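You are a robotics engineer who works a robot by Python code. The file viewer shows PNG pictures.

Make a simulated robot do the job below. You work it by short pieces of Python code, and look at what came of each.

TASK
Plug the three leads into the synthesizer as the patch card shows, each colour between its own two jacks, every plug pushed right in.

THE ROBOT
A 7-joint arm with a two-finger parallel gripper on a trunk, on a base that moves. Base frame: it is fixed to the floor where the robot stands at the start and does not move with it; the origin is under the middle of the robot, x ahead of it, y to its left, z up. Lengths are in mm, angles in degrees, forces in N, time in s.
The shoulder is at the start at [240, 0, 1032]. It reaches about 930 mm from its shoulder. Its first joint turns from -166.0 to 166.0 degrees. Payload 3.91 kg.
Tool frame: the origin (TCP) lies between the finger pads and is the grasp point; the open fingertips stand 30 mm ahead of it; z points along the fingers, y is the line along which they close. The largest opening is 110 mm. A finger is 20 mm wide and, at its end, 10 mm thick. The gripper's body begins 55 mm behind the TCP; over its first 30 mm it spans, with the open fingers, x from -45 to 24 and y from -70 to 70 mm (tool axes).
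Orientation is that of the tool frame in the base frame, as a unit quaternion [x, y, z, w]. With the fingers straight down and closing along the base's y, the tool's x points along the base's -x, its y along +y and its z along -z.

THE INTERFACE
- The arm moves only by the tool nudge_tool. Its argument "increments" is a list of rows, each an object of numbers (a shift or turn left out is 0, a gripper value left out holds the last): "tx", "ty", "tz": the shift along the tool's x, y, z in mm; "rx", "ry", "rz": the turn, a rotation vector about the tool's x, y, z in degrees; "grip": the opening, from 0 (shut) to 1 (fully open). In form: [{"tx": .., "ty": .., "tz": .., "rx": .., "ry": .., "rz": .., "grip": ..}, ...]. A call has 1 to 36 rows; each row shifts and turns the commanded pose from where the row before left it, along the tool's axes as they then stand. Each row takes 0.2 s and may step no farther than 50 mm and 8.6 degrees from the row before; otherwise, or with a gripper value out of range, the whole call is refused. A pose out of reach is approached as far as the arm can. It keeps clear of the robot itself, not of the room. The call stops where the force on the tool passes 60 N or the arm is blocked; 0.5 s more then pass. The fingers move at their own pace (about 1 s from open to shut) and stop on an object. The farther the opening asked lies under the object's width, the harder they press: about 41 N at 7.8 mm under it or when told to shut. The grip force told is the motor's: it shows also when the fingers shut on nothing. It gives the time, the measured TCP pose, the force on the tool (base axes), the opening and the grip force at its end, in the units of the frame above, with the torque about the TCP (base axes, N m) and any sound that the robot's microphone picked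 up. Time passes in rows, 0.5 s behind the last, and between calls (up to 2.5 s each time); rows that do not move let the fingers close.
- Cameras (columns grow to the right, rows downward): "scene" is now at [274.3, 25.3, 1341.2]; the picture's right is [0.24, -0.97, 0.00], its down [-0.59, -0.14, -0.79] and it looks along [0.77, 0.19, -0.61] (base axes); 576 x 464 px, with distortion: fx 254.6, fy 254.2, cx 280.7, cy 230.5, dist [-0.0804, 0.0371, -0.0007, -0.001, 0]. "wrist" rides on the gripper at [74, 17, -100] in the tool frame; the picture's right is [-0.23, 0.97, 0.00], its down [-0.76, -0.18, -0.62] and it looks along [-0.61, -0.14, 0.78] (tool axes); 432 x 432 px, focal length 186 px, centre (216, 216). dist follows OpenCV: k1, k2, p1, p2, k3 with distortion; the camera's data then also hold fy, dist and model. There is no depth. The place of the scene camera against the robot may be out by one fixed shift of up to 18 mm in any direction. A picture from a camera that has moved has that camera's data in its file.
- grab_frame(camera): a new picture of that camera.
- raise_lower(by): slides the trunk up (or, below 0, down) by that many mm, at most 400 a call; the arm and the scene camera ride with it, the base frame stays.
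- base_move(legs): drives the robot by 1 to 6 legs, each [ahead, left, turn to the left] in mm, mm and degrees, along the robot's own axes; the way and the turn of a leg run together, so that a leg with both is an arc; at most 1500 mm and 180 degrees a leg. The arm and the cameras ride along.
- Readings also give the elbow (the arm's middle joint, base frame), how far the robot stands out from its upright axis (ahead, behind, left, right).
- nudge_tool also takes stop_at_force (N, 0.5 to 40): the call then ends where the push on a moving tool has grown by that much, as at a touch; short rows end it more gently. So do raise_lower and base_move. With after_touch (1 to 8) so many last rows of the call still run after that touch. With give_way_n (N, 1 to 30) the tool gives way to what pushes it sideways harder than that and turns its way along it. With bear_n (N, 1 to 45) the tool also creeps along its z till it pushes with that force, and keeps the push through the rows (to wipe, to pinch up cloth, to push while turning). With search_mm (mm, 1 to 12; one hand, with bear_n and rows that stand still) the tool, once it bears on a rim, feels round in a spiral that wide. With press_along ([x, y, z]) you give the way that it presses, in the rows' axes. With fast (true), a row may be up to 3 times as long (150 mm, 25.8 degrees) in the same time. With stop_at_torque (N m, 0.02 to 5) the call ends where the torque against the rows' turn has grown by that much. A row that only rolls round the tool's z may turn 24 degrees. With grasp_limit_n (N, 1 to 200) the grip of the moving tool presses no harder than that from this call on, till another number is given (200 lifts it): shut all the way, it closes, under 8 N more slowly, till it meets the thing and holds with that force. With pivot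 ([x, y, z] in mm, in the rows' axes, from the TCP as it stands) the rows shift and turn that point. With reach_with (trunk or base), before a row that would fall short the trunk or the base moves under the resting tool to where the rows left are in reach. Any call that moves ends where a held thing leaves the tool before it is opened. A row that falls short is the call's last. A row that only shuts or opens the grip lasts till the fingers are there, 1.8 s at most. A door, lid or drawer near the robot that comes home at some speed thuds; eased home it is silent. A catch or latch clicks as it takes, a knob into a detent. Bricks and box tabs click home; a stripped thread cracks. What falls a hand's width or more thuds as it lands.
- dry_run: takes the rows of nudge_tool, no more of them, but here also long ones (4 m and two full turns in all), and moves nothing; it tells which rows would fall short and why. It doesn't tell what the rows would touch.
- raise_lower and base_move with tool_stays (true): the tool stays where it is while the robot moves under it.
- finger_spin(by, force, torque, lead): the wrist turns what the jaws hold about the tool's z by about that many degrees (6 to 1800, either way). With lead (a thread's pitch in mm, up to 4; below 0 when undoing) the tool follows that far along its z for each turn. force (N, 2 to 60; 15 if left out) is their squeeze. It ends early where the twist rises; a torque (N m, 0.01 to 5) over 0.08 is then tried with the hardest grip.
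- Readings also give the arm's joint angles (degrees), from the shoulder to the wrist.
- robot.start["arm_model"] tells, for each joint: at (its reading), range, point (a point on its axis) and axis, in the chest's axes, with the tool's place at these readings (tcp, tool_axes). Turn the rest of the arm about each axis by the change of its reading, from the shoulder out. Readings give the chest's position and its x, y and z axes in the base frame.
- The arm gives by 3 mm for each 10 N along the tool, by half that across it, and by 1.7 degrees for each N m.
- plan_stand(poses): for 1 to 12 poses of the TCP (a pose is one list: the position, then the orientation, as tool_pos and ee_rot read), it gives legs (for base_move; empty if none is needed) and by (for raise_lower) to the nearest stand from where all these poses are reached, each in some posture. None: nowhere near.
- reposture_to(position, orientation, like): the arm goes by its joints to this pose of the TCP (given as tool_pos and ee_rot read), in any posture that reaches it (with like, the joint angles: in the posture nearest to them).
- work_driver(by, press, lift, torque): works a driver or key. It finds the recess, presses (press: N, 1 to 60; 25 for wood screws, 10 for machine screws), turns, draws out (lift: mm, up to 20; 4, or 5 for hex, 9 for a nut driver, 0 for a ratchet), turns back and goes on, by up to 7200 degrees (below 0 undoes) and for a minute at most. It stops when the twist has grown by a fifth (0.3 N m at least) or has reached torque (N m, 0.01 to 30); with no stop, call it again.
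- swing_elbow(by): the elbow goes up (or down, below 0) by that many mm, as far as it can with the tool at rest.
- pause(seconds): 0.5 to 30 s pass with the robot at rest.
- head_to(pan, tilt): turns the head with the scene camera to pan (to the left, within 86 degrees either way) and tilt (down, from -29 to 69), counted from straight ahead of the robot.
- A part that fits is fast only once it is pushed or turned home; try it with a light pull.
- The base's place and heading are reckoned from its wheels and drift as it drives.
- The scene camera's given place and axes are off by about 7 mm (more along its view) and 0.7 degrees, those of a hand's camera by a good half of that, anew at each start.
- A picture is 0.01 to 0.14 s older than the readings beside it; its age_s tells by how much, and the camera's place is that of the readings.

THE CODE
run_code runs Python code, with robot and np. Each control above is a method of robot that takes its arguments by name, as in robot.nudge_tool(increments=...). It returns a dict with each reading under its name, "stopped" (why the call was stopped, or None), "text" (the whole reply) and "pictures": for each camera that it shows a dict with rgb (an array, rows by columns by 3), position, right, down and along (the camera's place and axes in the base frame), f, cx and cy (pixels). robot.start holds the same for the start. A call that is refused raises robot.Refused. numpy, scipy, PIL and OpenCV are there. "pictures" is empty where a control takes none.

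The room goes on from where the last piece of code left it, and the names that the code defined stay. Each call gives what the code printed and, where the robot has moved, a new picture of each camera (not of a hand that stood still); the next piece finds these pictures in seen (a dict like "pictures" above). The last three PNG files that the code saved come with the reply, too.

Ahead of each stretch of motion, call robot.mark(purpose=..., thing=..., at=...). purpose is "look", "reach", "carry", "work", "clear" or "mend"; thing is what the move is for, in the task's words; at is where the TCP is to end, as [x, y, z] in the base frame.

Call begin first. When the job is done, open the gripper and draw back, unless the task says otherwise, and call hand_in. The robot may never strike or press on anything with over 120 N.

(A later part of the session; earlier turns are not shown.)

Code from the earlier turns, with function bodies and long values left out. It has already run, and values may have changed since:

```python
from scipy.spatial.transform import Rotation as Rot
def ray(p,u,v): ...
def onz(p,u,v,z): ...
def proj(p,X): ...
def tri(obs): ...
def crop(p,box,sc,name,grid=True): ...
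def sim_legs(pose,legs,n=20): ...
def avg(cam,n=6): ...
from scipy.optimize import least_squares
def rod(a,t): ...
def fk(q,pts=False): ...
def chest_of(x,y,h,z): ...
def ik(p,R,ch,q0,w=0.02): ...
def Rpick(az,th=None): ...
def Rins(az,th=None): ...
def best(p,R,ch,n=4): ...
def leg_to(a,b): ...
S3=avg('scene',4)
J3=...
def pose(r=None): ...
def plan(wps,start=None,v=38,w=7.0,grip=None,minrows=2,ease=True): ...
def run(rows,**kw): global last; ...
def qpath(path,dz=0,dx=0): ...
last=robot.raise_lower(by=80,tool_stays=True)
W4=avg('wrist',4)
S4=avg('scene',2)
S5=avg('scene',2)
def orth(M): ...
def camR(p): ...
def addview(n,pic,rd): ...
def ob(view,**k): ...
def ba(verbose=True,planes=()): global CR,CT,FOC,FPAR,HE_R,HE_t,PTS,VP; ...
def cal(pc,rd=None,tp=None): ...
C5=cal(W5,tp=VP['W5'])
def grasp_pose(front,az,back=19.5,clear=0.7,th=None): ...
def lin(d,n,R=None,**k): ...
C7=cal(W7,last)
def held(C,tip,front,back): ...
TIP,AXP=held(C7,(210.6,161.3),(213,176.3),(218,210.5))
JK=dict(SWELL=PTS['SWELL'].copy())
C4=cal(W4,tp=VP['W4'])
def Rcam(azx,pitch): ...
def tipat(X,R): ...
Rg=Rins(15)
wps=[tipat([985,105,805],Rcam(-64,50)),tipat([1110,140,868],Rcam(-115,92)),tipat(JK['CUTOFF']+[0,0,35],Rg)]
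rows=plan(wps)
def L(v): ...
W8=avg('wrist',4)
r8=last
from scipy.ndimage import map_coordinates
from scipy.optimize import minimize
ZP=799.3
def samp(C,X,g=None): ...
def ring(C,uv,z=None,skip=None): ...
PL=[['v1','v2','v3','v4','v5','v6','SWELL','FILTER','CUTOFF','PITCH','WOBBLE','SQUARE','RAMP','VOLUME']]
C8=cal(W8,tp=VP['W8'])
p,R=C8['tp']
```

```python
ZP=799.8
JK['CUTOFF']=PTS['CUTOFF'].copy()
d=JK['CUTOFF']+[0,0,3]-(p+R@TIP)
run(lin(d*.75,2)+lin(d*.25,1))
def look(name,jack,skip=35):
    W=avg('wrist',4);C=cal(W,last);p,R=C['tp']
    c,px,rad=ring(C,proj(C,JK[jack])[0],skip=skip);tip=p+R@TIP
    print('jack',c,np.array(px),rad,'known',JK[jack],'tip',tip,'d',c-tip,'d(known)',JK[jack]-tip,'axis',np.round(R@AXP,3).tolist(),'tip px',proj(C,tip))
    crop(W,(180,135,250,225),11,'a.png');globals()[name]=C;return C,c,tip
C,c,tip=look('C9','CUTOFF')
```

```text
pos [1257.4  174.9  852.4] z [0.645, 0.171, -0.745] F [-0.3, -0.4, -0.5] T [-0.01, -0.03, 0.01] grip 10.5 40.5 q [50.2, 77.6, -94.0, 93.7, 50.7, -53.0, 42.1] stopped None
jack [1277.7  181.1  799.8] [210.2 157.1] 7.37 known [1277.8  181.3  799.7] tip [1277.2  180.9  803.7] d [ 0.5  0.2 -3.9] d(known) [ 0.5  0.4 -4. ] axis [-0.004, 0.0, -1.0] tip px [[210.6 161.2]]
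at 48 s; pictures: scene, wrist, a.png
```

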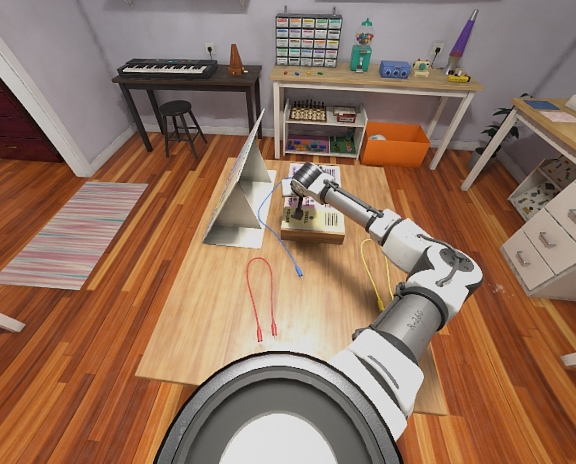

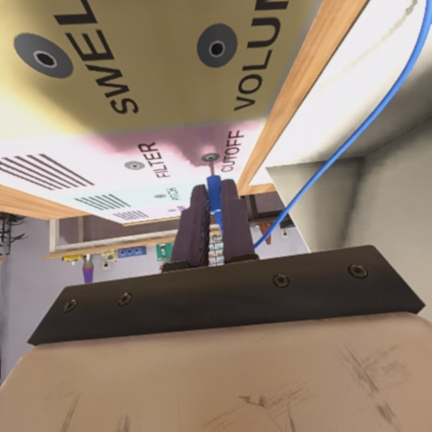

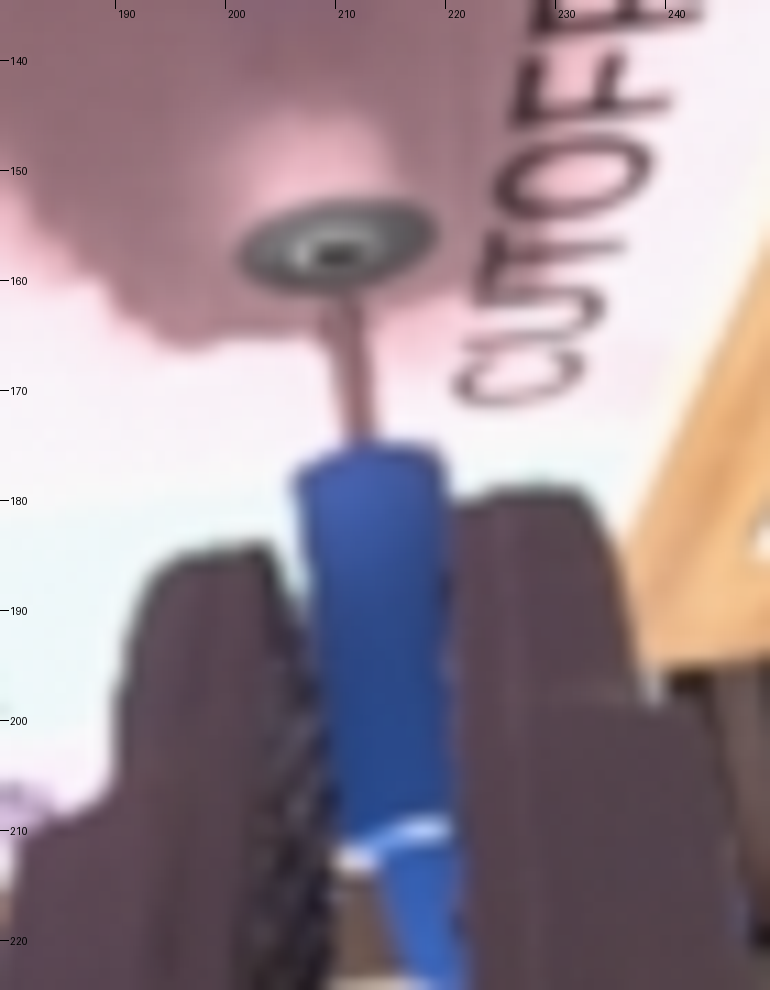

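```python
p,R=C['tp']
robot.mark(purpose="work",thing="push the blue plug into the CUTOFF jack",at=L(p+[.5,.3,-18]))
run(lin([.5,.3,-3],1)+lin([0,0,-19.5],13),stop_at_force=16)
print(last['text'])
def look2():
    W=avg('wrist',4);C=cal(W,last);p,R=C['tp'];print('tip',p+R@TIP,'axis',np.round(R@AXP,3).tolist());crop(W,(180,135,250,225),11,'a.png');return C
C10=look2()
```

```text
pos [1256.7  176.1  844.6] z [0.646, 0.172, -0.744] F [-2.3, -1.3, -0.7] T [-0.06, 0.18, -0.01] grip 10.5 40.9 q [50.2, 77.2, -94.7, 93.5, 50.1, -52.2, 42.3] stopped stopped in row 10: the force on the tool changed by as much as was asked; the commanded pose now lies on the row's line, as far along as the tool got
time: 50.6
tool_pos: [1256.7, 176.1, 844.6]
ee_rot: [-0.122, 0.926, 0.046, 0.355]
wrist_force: [-2.3, -1.3, -0.7]
wrist_torque: [-0.06, 0.18, -0.01]
grip_width: 10.5
gripper_force: 40.9
joint angles: [50.2, 77.2, -94.7, 93.5, 50.1, -52.2, 42.3]
elbow: [858.0, -97.5, 1025.8]
joints allow a turn about the tool's z of: [170.0, -280.0]
trunk travel left (down, up): [-626.0, 56.0]
robot x, y, heading: [352.1, 123.5, 3.0]
stands out: [936.0, 340.0, 340.0, 340.0]
chest position: [492.7, 128.8, 1111.7]
chest axes: [[0.9987, 0.0519, 0.0002], [-0.0519, 0.9987, 0.0], [-0.0002, 0.0, 1.0]]
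head pan, tilt: [5.1, 47.9]
stopped in row 10: the force on the tool changed by as much as was asked; the commanded pose now lies on the row's line, as far along as the tool got
tip [1277.2  181.1  795.2] axis [-0.003, 0.002, -1.0]
at 51 s; pictures: scene, wrist, a.png
```

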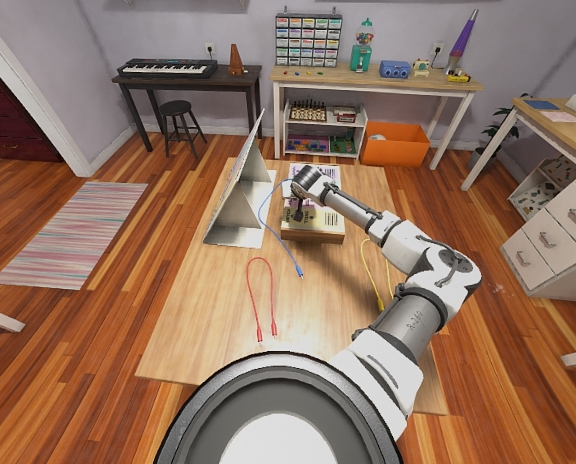

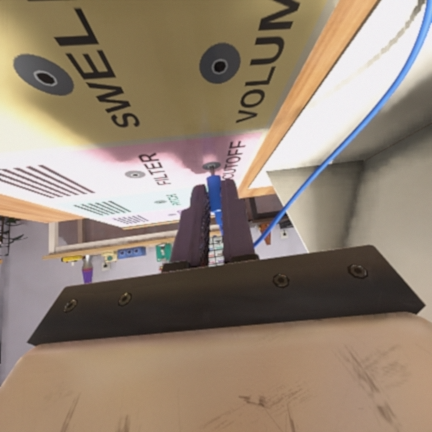

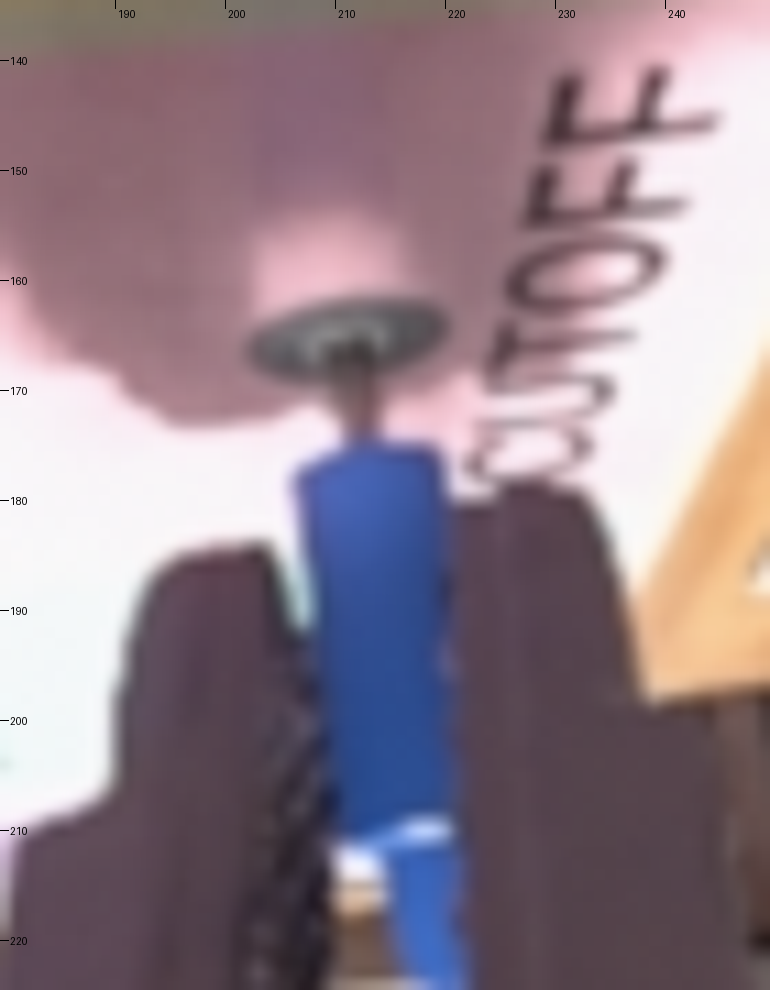

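```python
run(lin([0,-.1,-5],5)+[{},{},{}],stop_at_force=30)
print([l for l in last['text'].split('\n') if 'mean' in l or 'sound' in l or 'heard' in l])
C10=look2()
```

```text
pos [1255.8  175.7  842.8] z [0.646, 0.172, -0.744] F [-2.9, -1.1, 1.9] T [-0.01, 0.13, 0.03] grip 10.5 40.6 q [50.1, 77.0, -94.8, 93.3, 50.0, -52.1, 42.2] stopped None
['mean force: [-3.01, -1.18, 2.21]']
tip [1277.2  181.4  793.8] axis [-0.002, 0.0, -1.0]
at 53 s; pictures: scene, wrist, a.png
```

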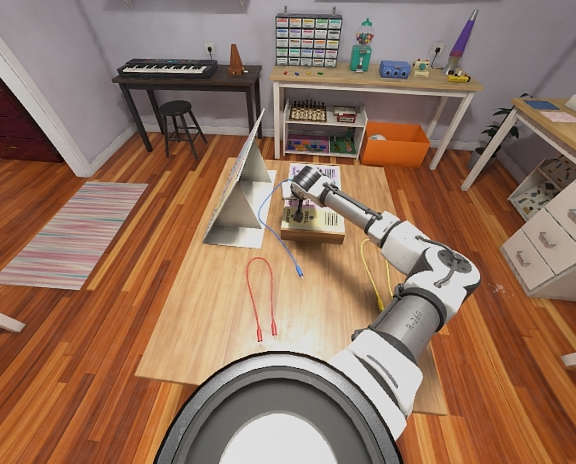

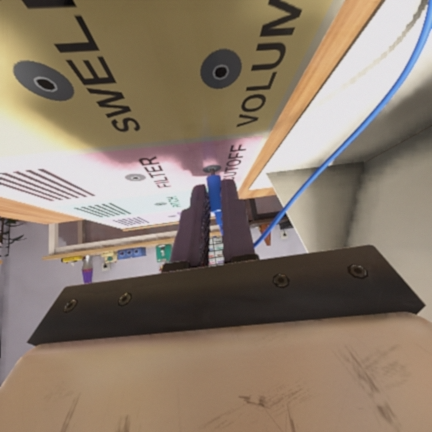

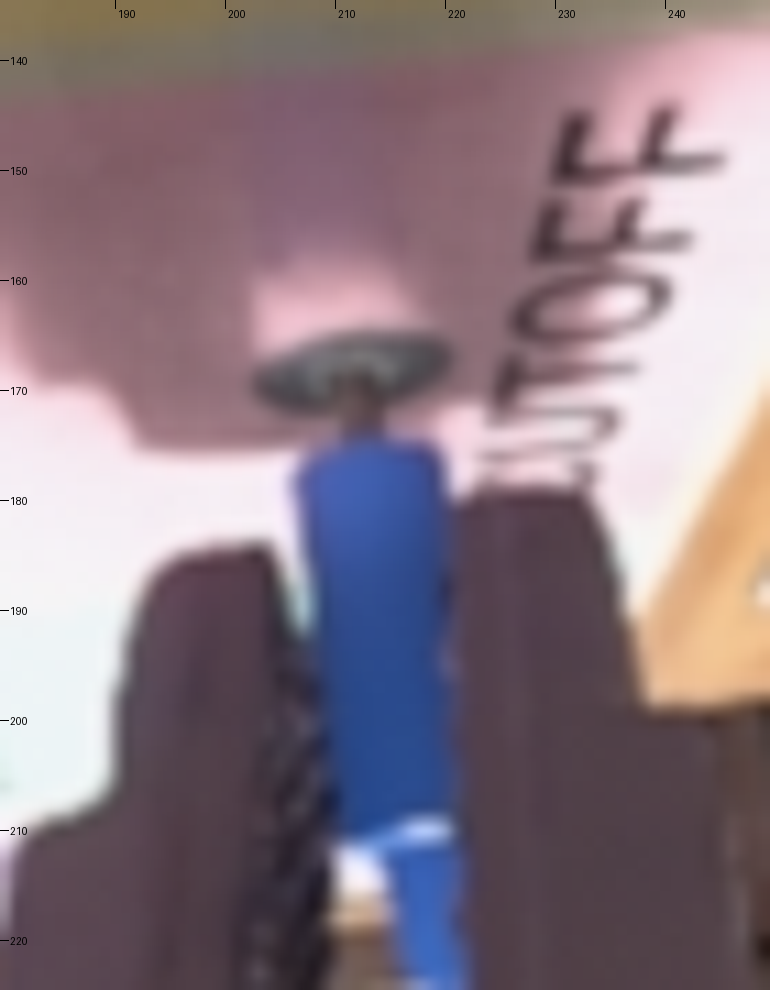

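```python
run(lin([-.5,-.2,-2],2)+lin([0,0,-9],8)+[{},{},{}],stop_at_force=30)
def extra(): print([l for l in last['text'].split('\n') if not any(l.startswith(k) for k in('time','tool_pos','ee_rot','wrist_','grip','joint','elbow','trunk','robot x','stands','chest','head'))])
extra()
C10=look2()
```

```text
pos [1256.2  176.1  834.7] z [0.654, 0.176, -0.736] F [-1.3, -0.6, 9.1] T [0.04, -0.14, 0.0] grip 10.5 40.6 q [50.4, 75.8, -95.1, 93.3, 48.3, -51.2, 42.5] stopped None
['mean force: [-1.05, -0.26, 8.1]', 'heard: snap']
tip [1277.2  181.9  786.2] axis [0.009, 0.005, -1.0]
at 55 s; pictures: scene, wrist, a.png
```

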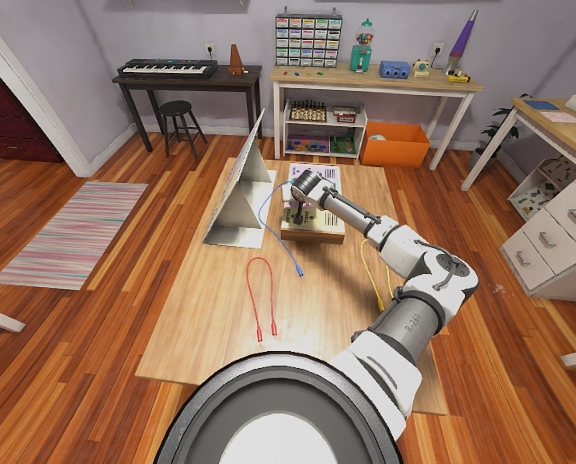

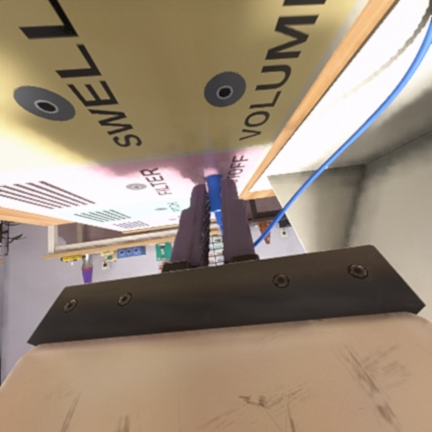

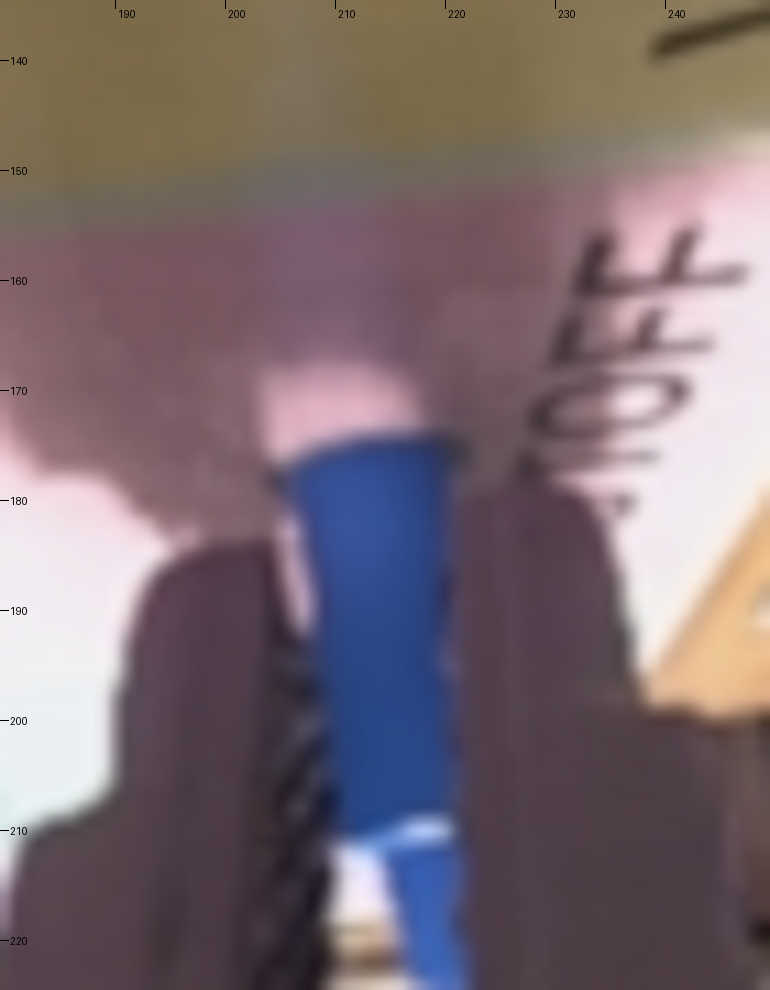

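```python
run(lin([0,0,3.4],2)+[{},{},{}]);extra()
C11=look2()
S=avg('scene',4);crop(S,(230,160,350,300),8,'b.png')
```

```text
pos [1256.4  176.1  834.9] z [0.65, 0.174, -0.739] F [-1.1, -0.6, 2.4] T [-0.01, -0.12, 0.01] grip 10.5 40.7 q [50.3, 75.9, -95.0, 93.2, 48.6, -51.5, 42.3] stopped None
['mean force: [-0.2, -0.26, 2.6]']
tip [1276.8  181.8  785.8] axis [0.004, 0.004, -1.0]
at 56 s; pictures: scene, wrist, a.png, b.png
```

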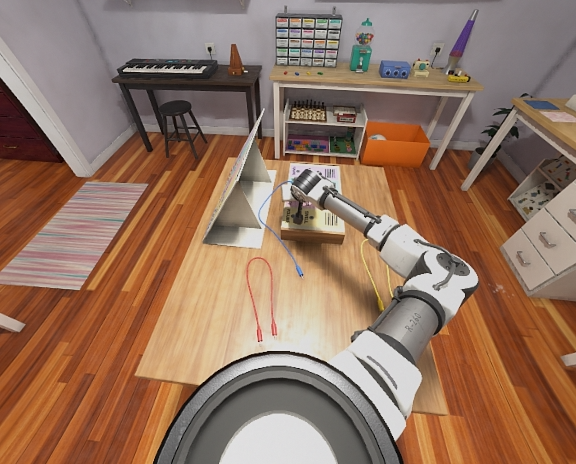

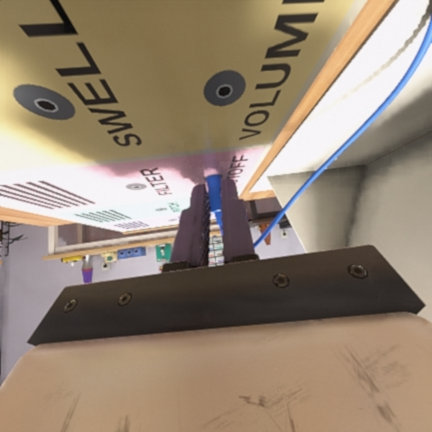

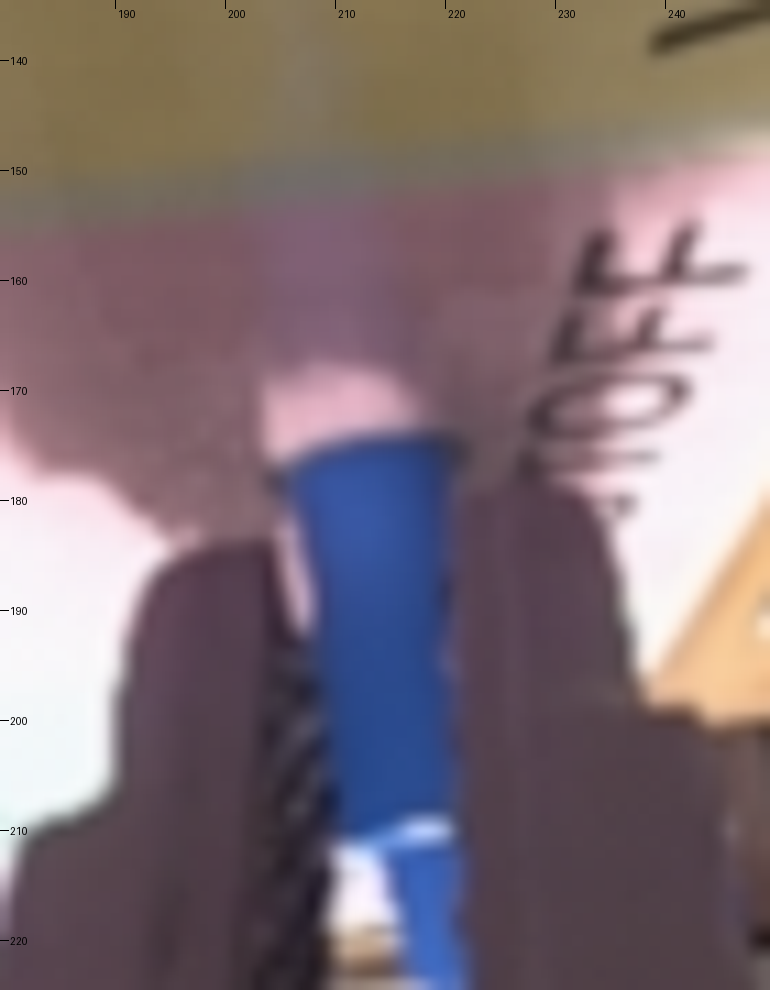

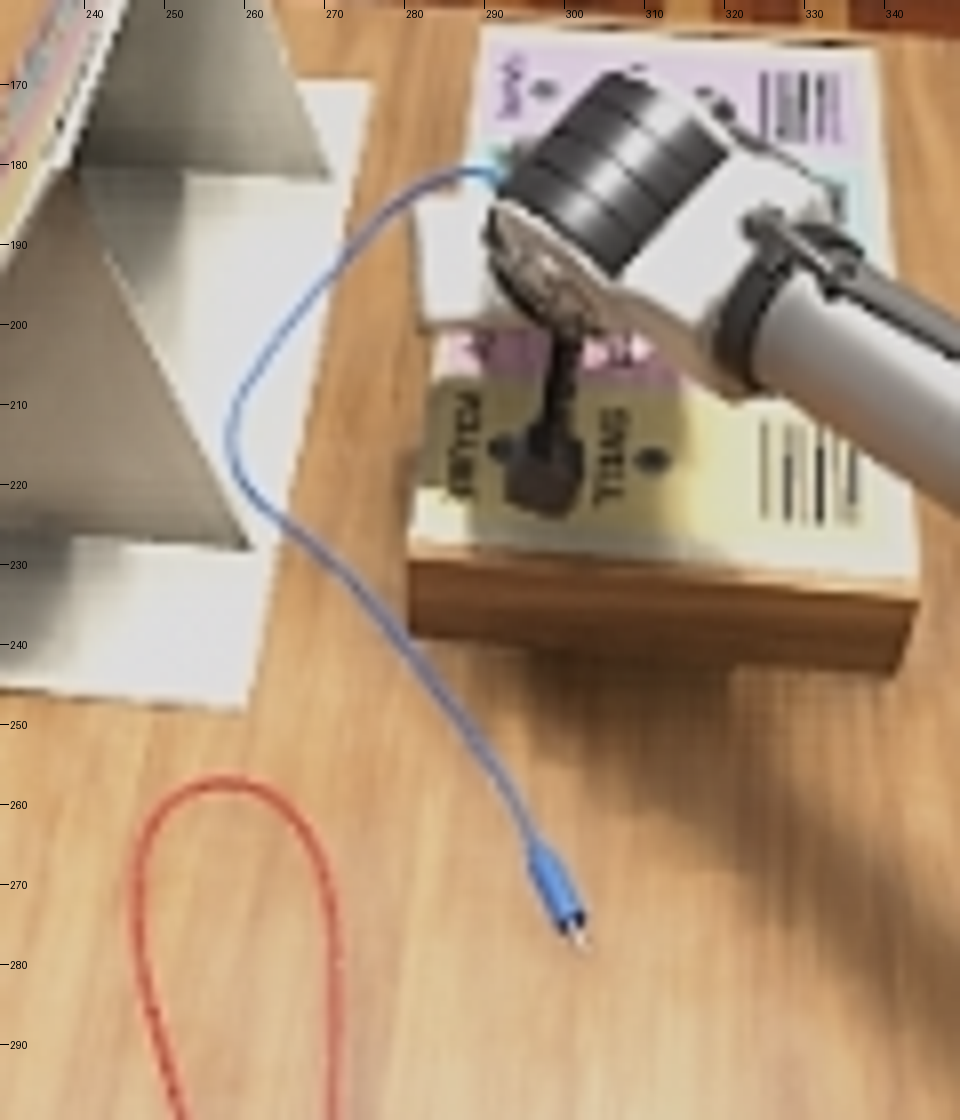

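```python
run(lin([0,0,3.0],2)+[{},{},{}]);extra()
C11=look2()
ex=np.array([84.0,2.95,0]);ey=np.array([-2.1,60.2,0])
JK.update(SWELL=np.array([1195.9,118.1,ZP]),FILTER=np.array([1279.7,121.0,ZP]),CUTOFF=np.array([1277.6,181.2,ZP]))
JK.update(VOLUME=JK['SWELL']+ey,PITCH=JK['FILTER']+ex,RAMP=JK['FILTER']+2*ex,WOBBLE=JK['CUTOFF']+ex,SQUARE=JK['CUTOFF']+2*ex)
so=[(S3,JK[n],J3[n]) for n in J3]+[(S3,PTS['r2'],(279,327)),(S3,PTS['b2'],(312.3,269.6)),(S3,PTS['y1'],(392.8,301.8)),(S3,PTS['y2'],(409.3,301.6)),(S,JK['SWELL'],(311,217)),(S,JK['SQUARE'],(297.5,170.7)),(S,PTS['st'],(344.2,234.5))]
def scal(Sx,x=None):
    x=SX if x is None else x
    q=dict(Sx);M=camR(Sx)@Rot.from_rotvec(np.radians(x[3:])).as_matrix();q.update(position=Sx['position']+x[:3],right=M[:,0],down=M[:,1],along=M[:,2]);return q
o=least_squares(lambda x:np.r_[np.concatenate([proj(scal(a,x),X)[0]-uv for a,X,uv in so])/.3,x[:3]/15,x[3:]/.7],np.zeros(6));SX=o.x;print(SX,o.fun*.3)
S=scal(avg('scene',4))
A=onz(S,302,278.7,756);F=onz(S,300.8,274.6,756);B=onz(S,296,264.5,756);print(A,F,B,np.degrees(np.arctan2(*(A-B)[1::-1])))
print('gusset',onz(S,260.7,228,752),onz(S,270.7,182,752),'base',onz(S,260,248,752))
print('cardtop',tri([(scal(S3),232.5,152),(scal(S4),238,178)]),tri([(scal(S3),264,85),(scal(S4),265,107)]))
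```

```text
pos [1256.6  176.2  835. ] z [0.645, 0.174, -0.744] F [-0.1, -0.4, -2.5] T [-0.02, 0.01, -0.02] grip 10.5 41.1 q [50.2, 76.1, -94.9, 93.1, 49.1, -51.9, 42.1] stopped None
['mean force: [0.18, 0.0, -2.27]']
tip [1277.3  181.2  786.9] axis [-0.002, 0.003, -1.0]
[-10.6  -8.  -11.6  -0.5   0.1  -0.3] [-0.  -0.   0.  -0.  -0.1 -0.   0.1  0.1 -0.2 -0.  -0.1  0.  -0.1  0.
 -0.  -0.1 -0.1  0.   0.2 -0.1 -0.1 -0.1 -0.1  0.1  0.   0.2 -0.  -0.
  0.3  0.1 -0.2 -0.2 -0.2 -0.2  0.  -0.1]
[989.  126.3 756. ] [1002.1  131.   756. ] [1035.   148.4  756. ] -154.3499319142607
gusset [1167.2  281.7  752. ] [1419.   290.5  752. ] base [1083.3  267.3  752. ]
cardtop (array([1138.6,  327.9,  975.8]), [array([ 0.9, -0.2]), array([-0.8,  0.2])]) (array([1577.2,  334.4,  986.7]), [array([ 0.1, -0. ]), array([-0.1,  0. ])])
at 58 s; pictures: scene, wrist, a.png
```

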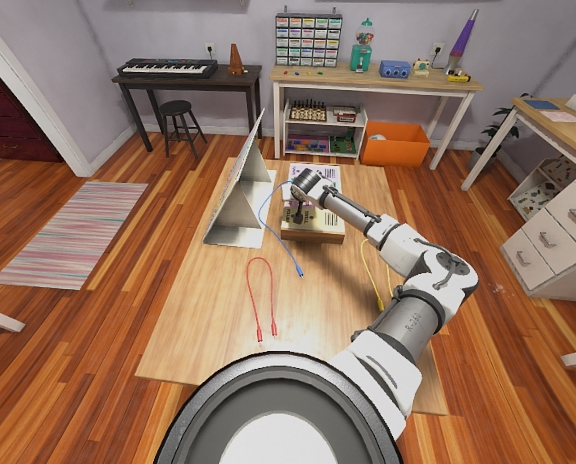

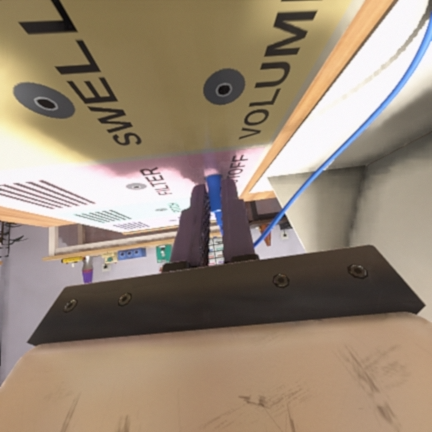

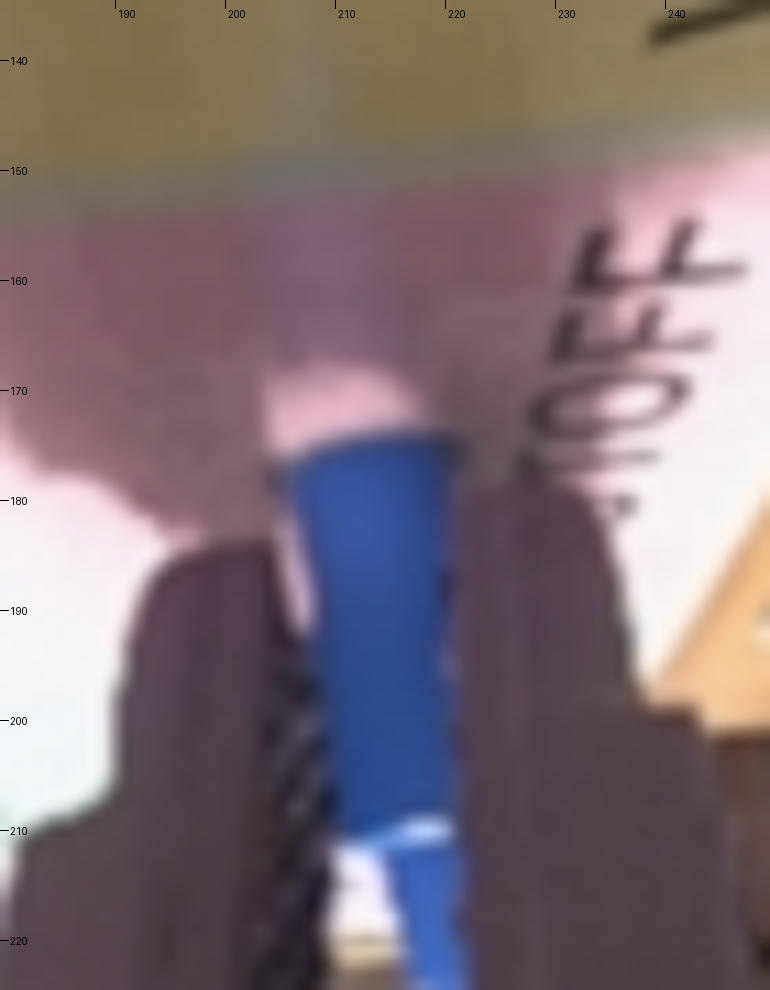

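```python
from PIL import ImageDraw
def overlay(Sx,tp,box,sc,name):
    im=crop(Sx,box,sc,name);d=ImageDraw.Draw(im);p,R=tp
    for z in (-55,-85):
        P=proj(Sx,[p+R@np.array([x,y,z]) for x,y in [(-45,-70),(-45,70),(24,70),(24,-70),(-45,-70)]])
        d.line([tuple((q-box[:2]+.5)*sc) for q in P],fill=(0,255,0) if z==-55 else (255,0,0))
    im.save(name)
overlay(scal(S4),VP['W4'],(245,165,355,295),8,'a.png')
overlay(scal(S5),VP['W5'],(205,230,325,320),8,'b.png')
overlay(S,C11['tp'],(265,160,345,235),11,'c.png')
```

```text
at 58 s; pictures: a.png, b.png, c.png
```

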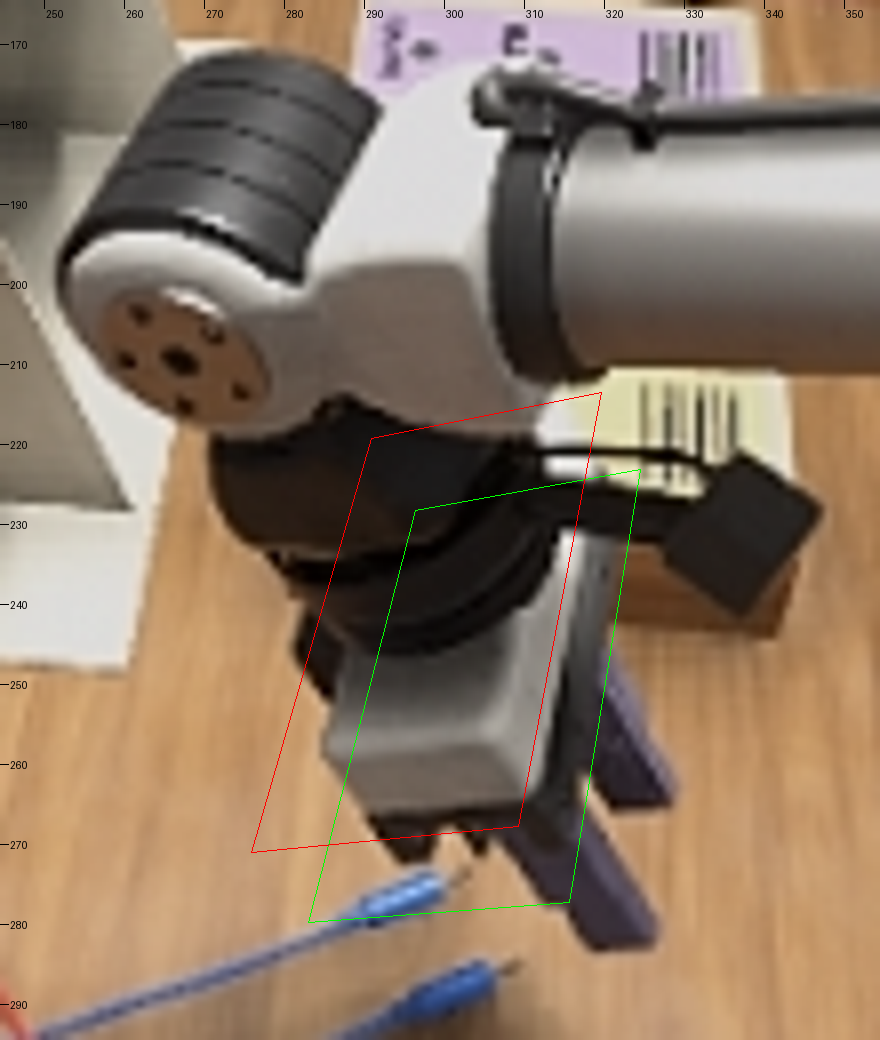

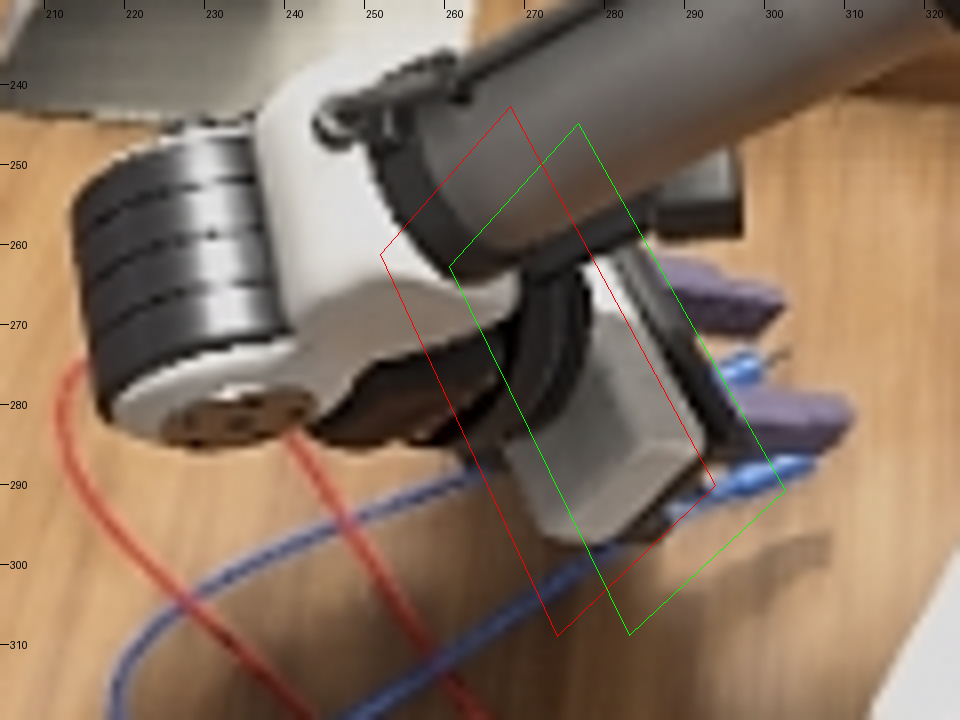

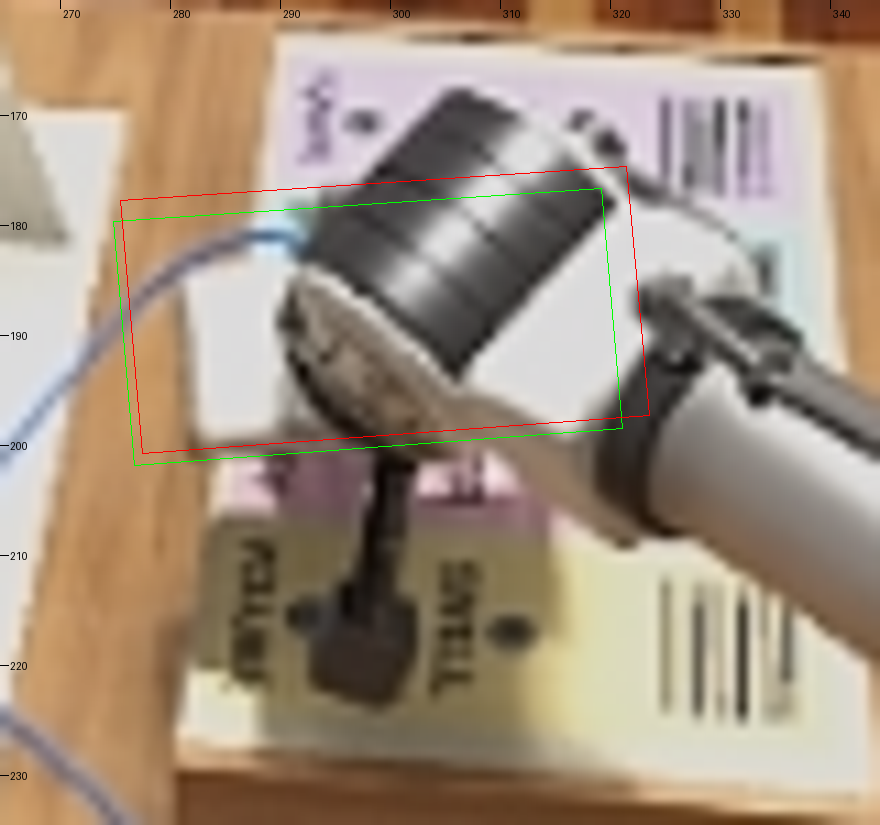

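```python
def release(thing,back=40,w=30):
    p,R=pose()
    robot.mark(purpose="clear",thing=thing,at=L(p-back*R[:,2]))
    return run([dict(grip=w/110),dict(tz=-back*.3),dict(tz=-back*.7)])
release("the blue plug in CUTOFF")
S=scal(avg('scene',3));crop(S,(230,160,350,300),7,'b.png')
crop(avg('wrist',3),(150,120,330,280),6,'c.png')
TH=46
gp,gR=grasp_pose(F,-154.3,clear=32)
rows=plan([([1130,150,885],Rcam(-160,95)),([1045,146,845],Rcam(-155,56)),(gp,gR)]);qpath(plan.path)
t=robot.dry_run(increments=rows)['text'];print(t)
if t.startswith('every row'):
    robot.mark(purpose="reach",thing="the blue lead's second plug",at=L(gp-[0,0,31.5]))
    run(rows)
    W12=avg('wrist',4);C12=cal(W12,last);crop(W12,(160,140,280,270),8,'a.png')
```

```text
pos [1230.3  169.4  867.3] z [0.646, 0.172, -0.744] F [0.3, -0.4, -0.1] T [-0.02, 0.0, 0.0] grip 30.6 0.1 q [54.2, 78.6, -94.2, 100.5, 50.1, -55.0, 44.3] stopped None
0 [ 54.4  80.1 -93.7 101.2  54.5 -57.8  42.4] 0.0 [ 840.3 -120.8 1047.7]
3 [ 53.6  85.9 -91.6 101.3  74.9 -73.7  34.1] 0.0 [ 846.8 -121.  1084.7]
6 [ 49.9  90.2 -93.5  97.6  90.1 -87.5  29.9] 0.0 [ 863.5 -104.6 1110.8]
9 [  43.7   94.8 -102.6   92.6  103.6  -96.    27.1] 0.0 [ 886.8  -73.9 1134.3]
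12 [  33.5   95.8 -117.1   83.5  115.3 -101.7   21.8] 0.0 [ 917.7  -21.6 1132. ]
13 [  31.    95.3 -120.7   81.   117.3 -102.1   20.3] 0.0 [ 924.    -8.2 1126.9]
every row is in reach
pos [1031.7  145.9  806.4] z [-0.627, -0.301, -0.718] F [0.3, -0.8, -0.5] T [-0.04, -0.03, -0.03] grip 30.6 0.1 q [32.8, 92.5, -116.3, 81.2, 113.8, -105.4, 21.9] stopped None
at 62 s; pictures: scene, wrist, b.png, c.png, a.png
```

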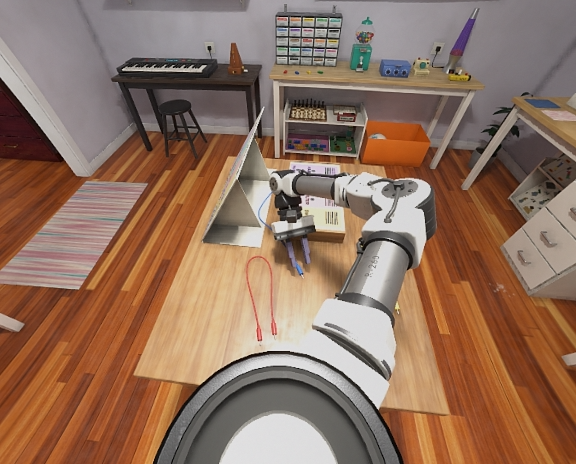

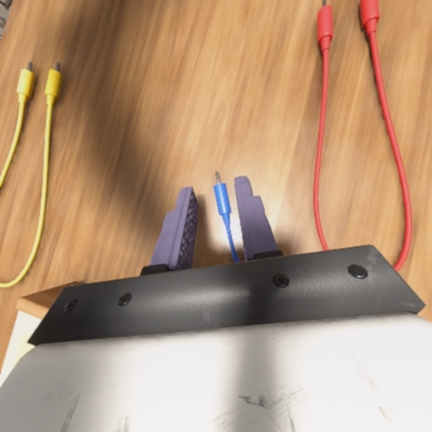

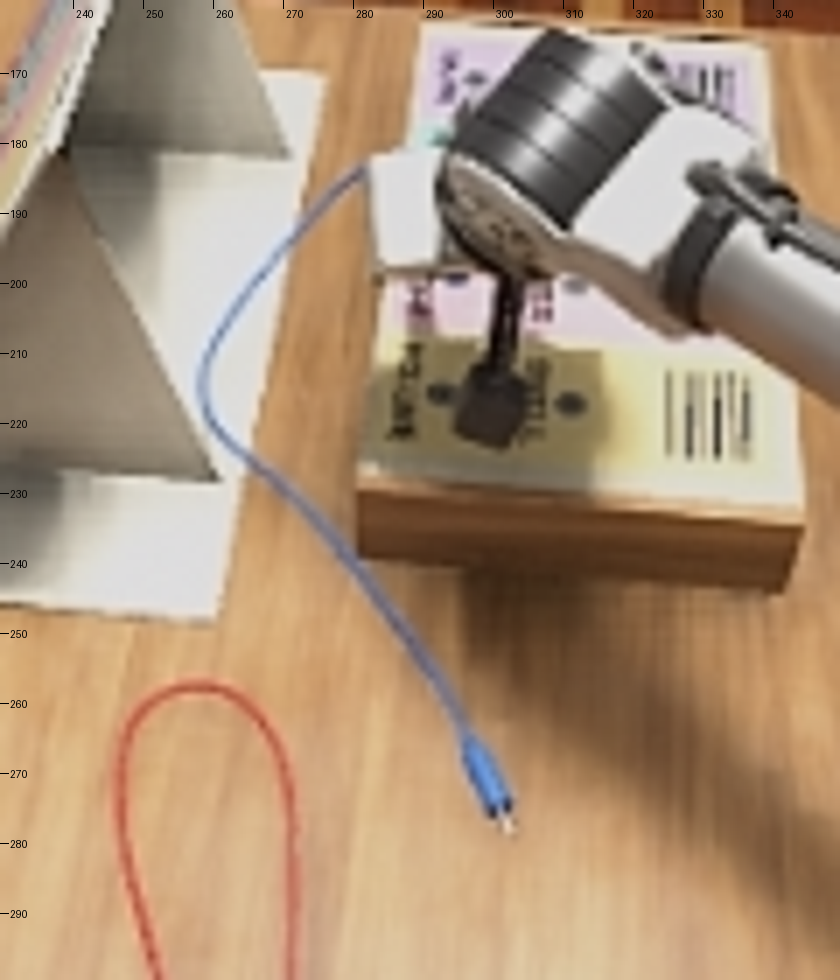

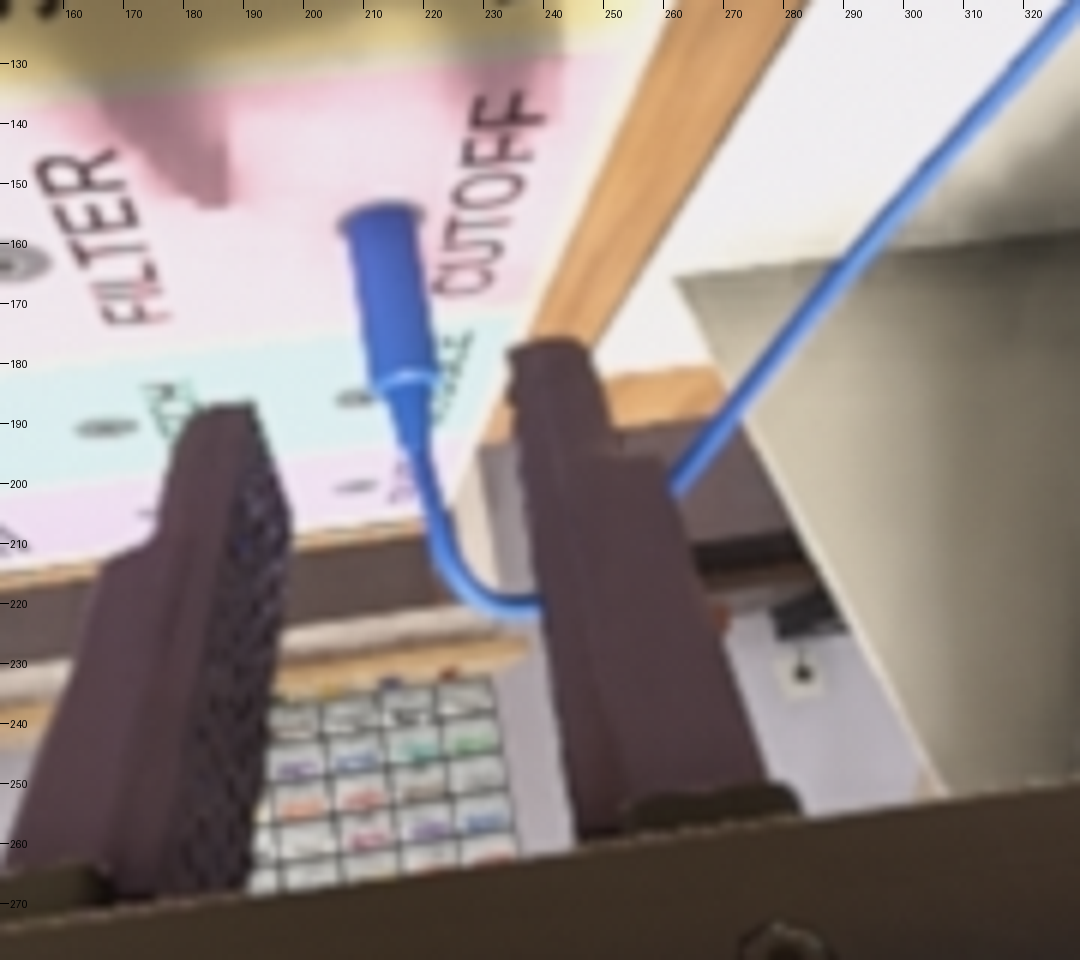

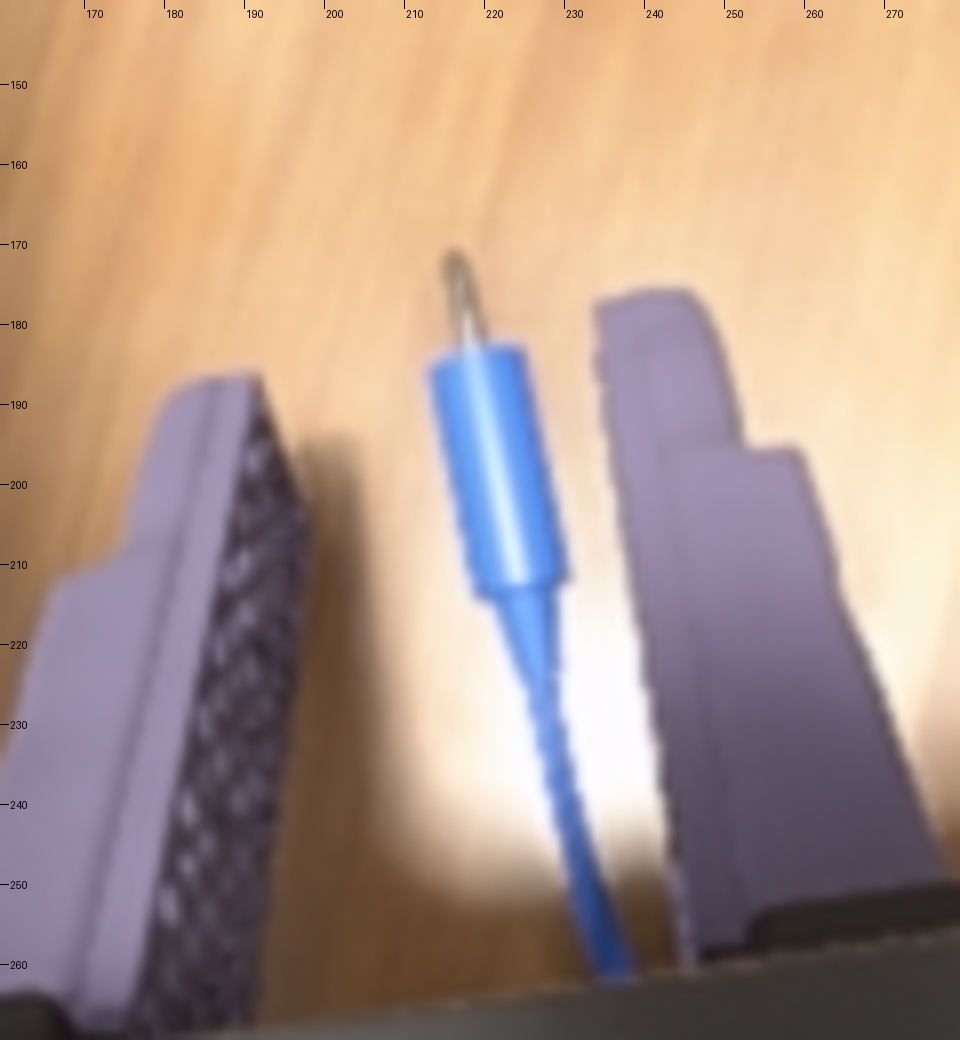

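```python
def grab(C,tip,front,back,bk=20,z=756):
    P=[onz(C,*uv,z) for uv in (tip,front,back)];az=np.degrees(np.arctan2(*(P[0]-P[2])[1::-1]))
    a=(P[0]-P[2])/np.linalg.norm(P[0]-P[2]);Fr=(P[1]+P[2])/2+14*a
    print(P,az,np.linalg.norm(P[1]-P[0]),np.linalg.norm(P[2]-P[1]))
    gp,gR=grasp_pose(Fr,az,back=bk,clear=3)
    rows=plan([(gp,gR)],start=C['tp'],v=10,ease=False)+lin([0,0,-10],10,gR)+lin([0,0,.4],1,gR)+[dict(grip=0)]
    run(rows,stop_at_force=2.5,after_touch=2)
    W=avg('wrist',4);crop(W,(160,140,280,270),8,'a.png');return cal(W,last)
C13=grab(C12,(216,170.5),(219,184.3),(224.8,213.2));print(C13['tp'][0])
```

```text
[array([988.4, 125.4, 756. ]), array([1000.5,  131.9,  756. ]), array([1025.3,  144.8,  756. ])] -152.14550048929473 13.74773120461727 27.941096061427075
pos [1030.3  146.9  778.7] z [-0.616, -0.321, -0.719] F [-0.1, 0.3, 1.1] T [0.01, -0.01, 0.02] grip 9.6 40.9 q [31.5, 89.5, -117.4, 79.4, 110.7, -104.3, 20.3] stopped None
[1030.8  146.4  778.7]
at 66 s; pictures: scene, wrist, a.png
```

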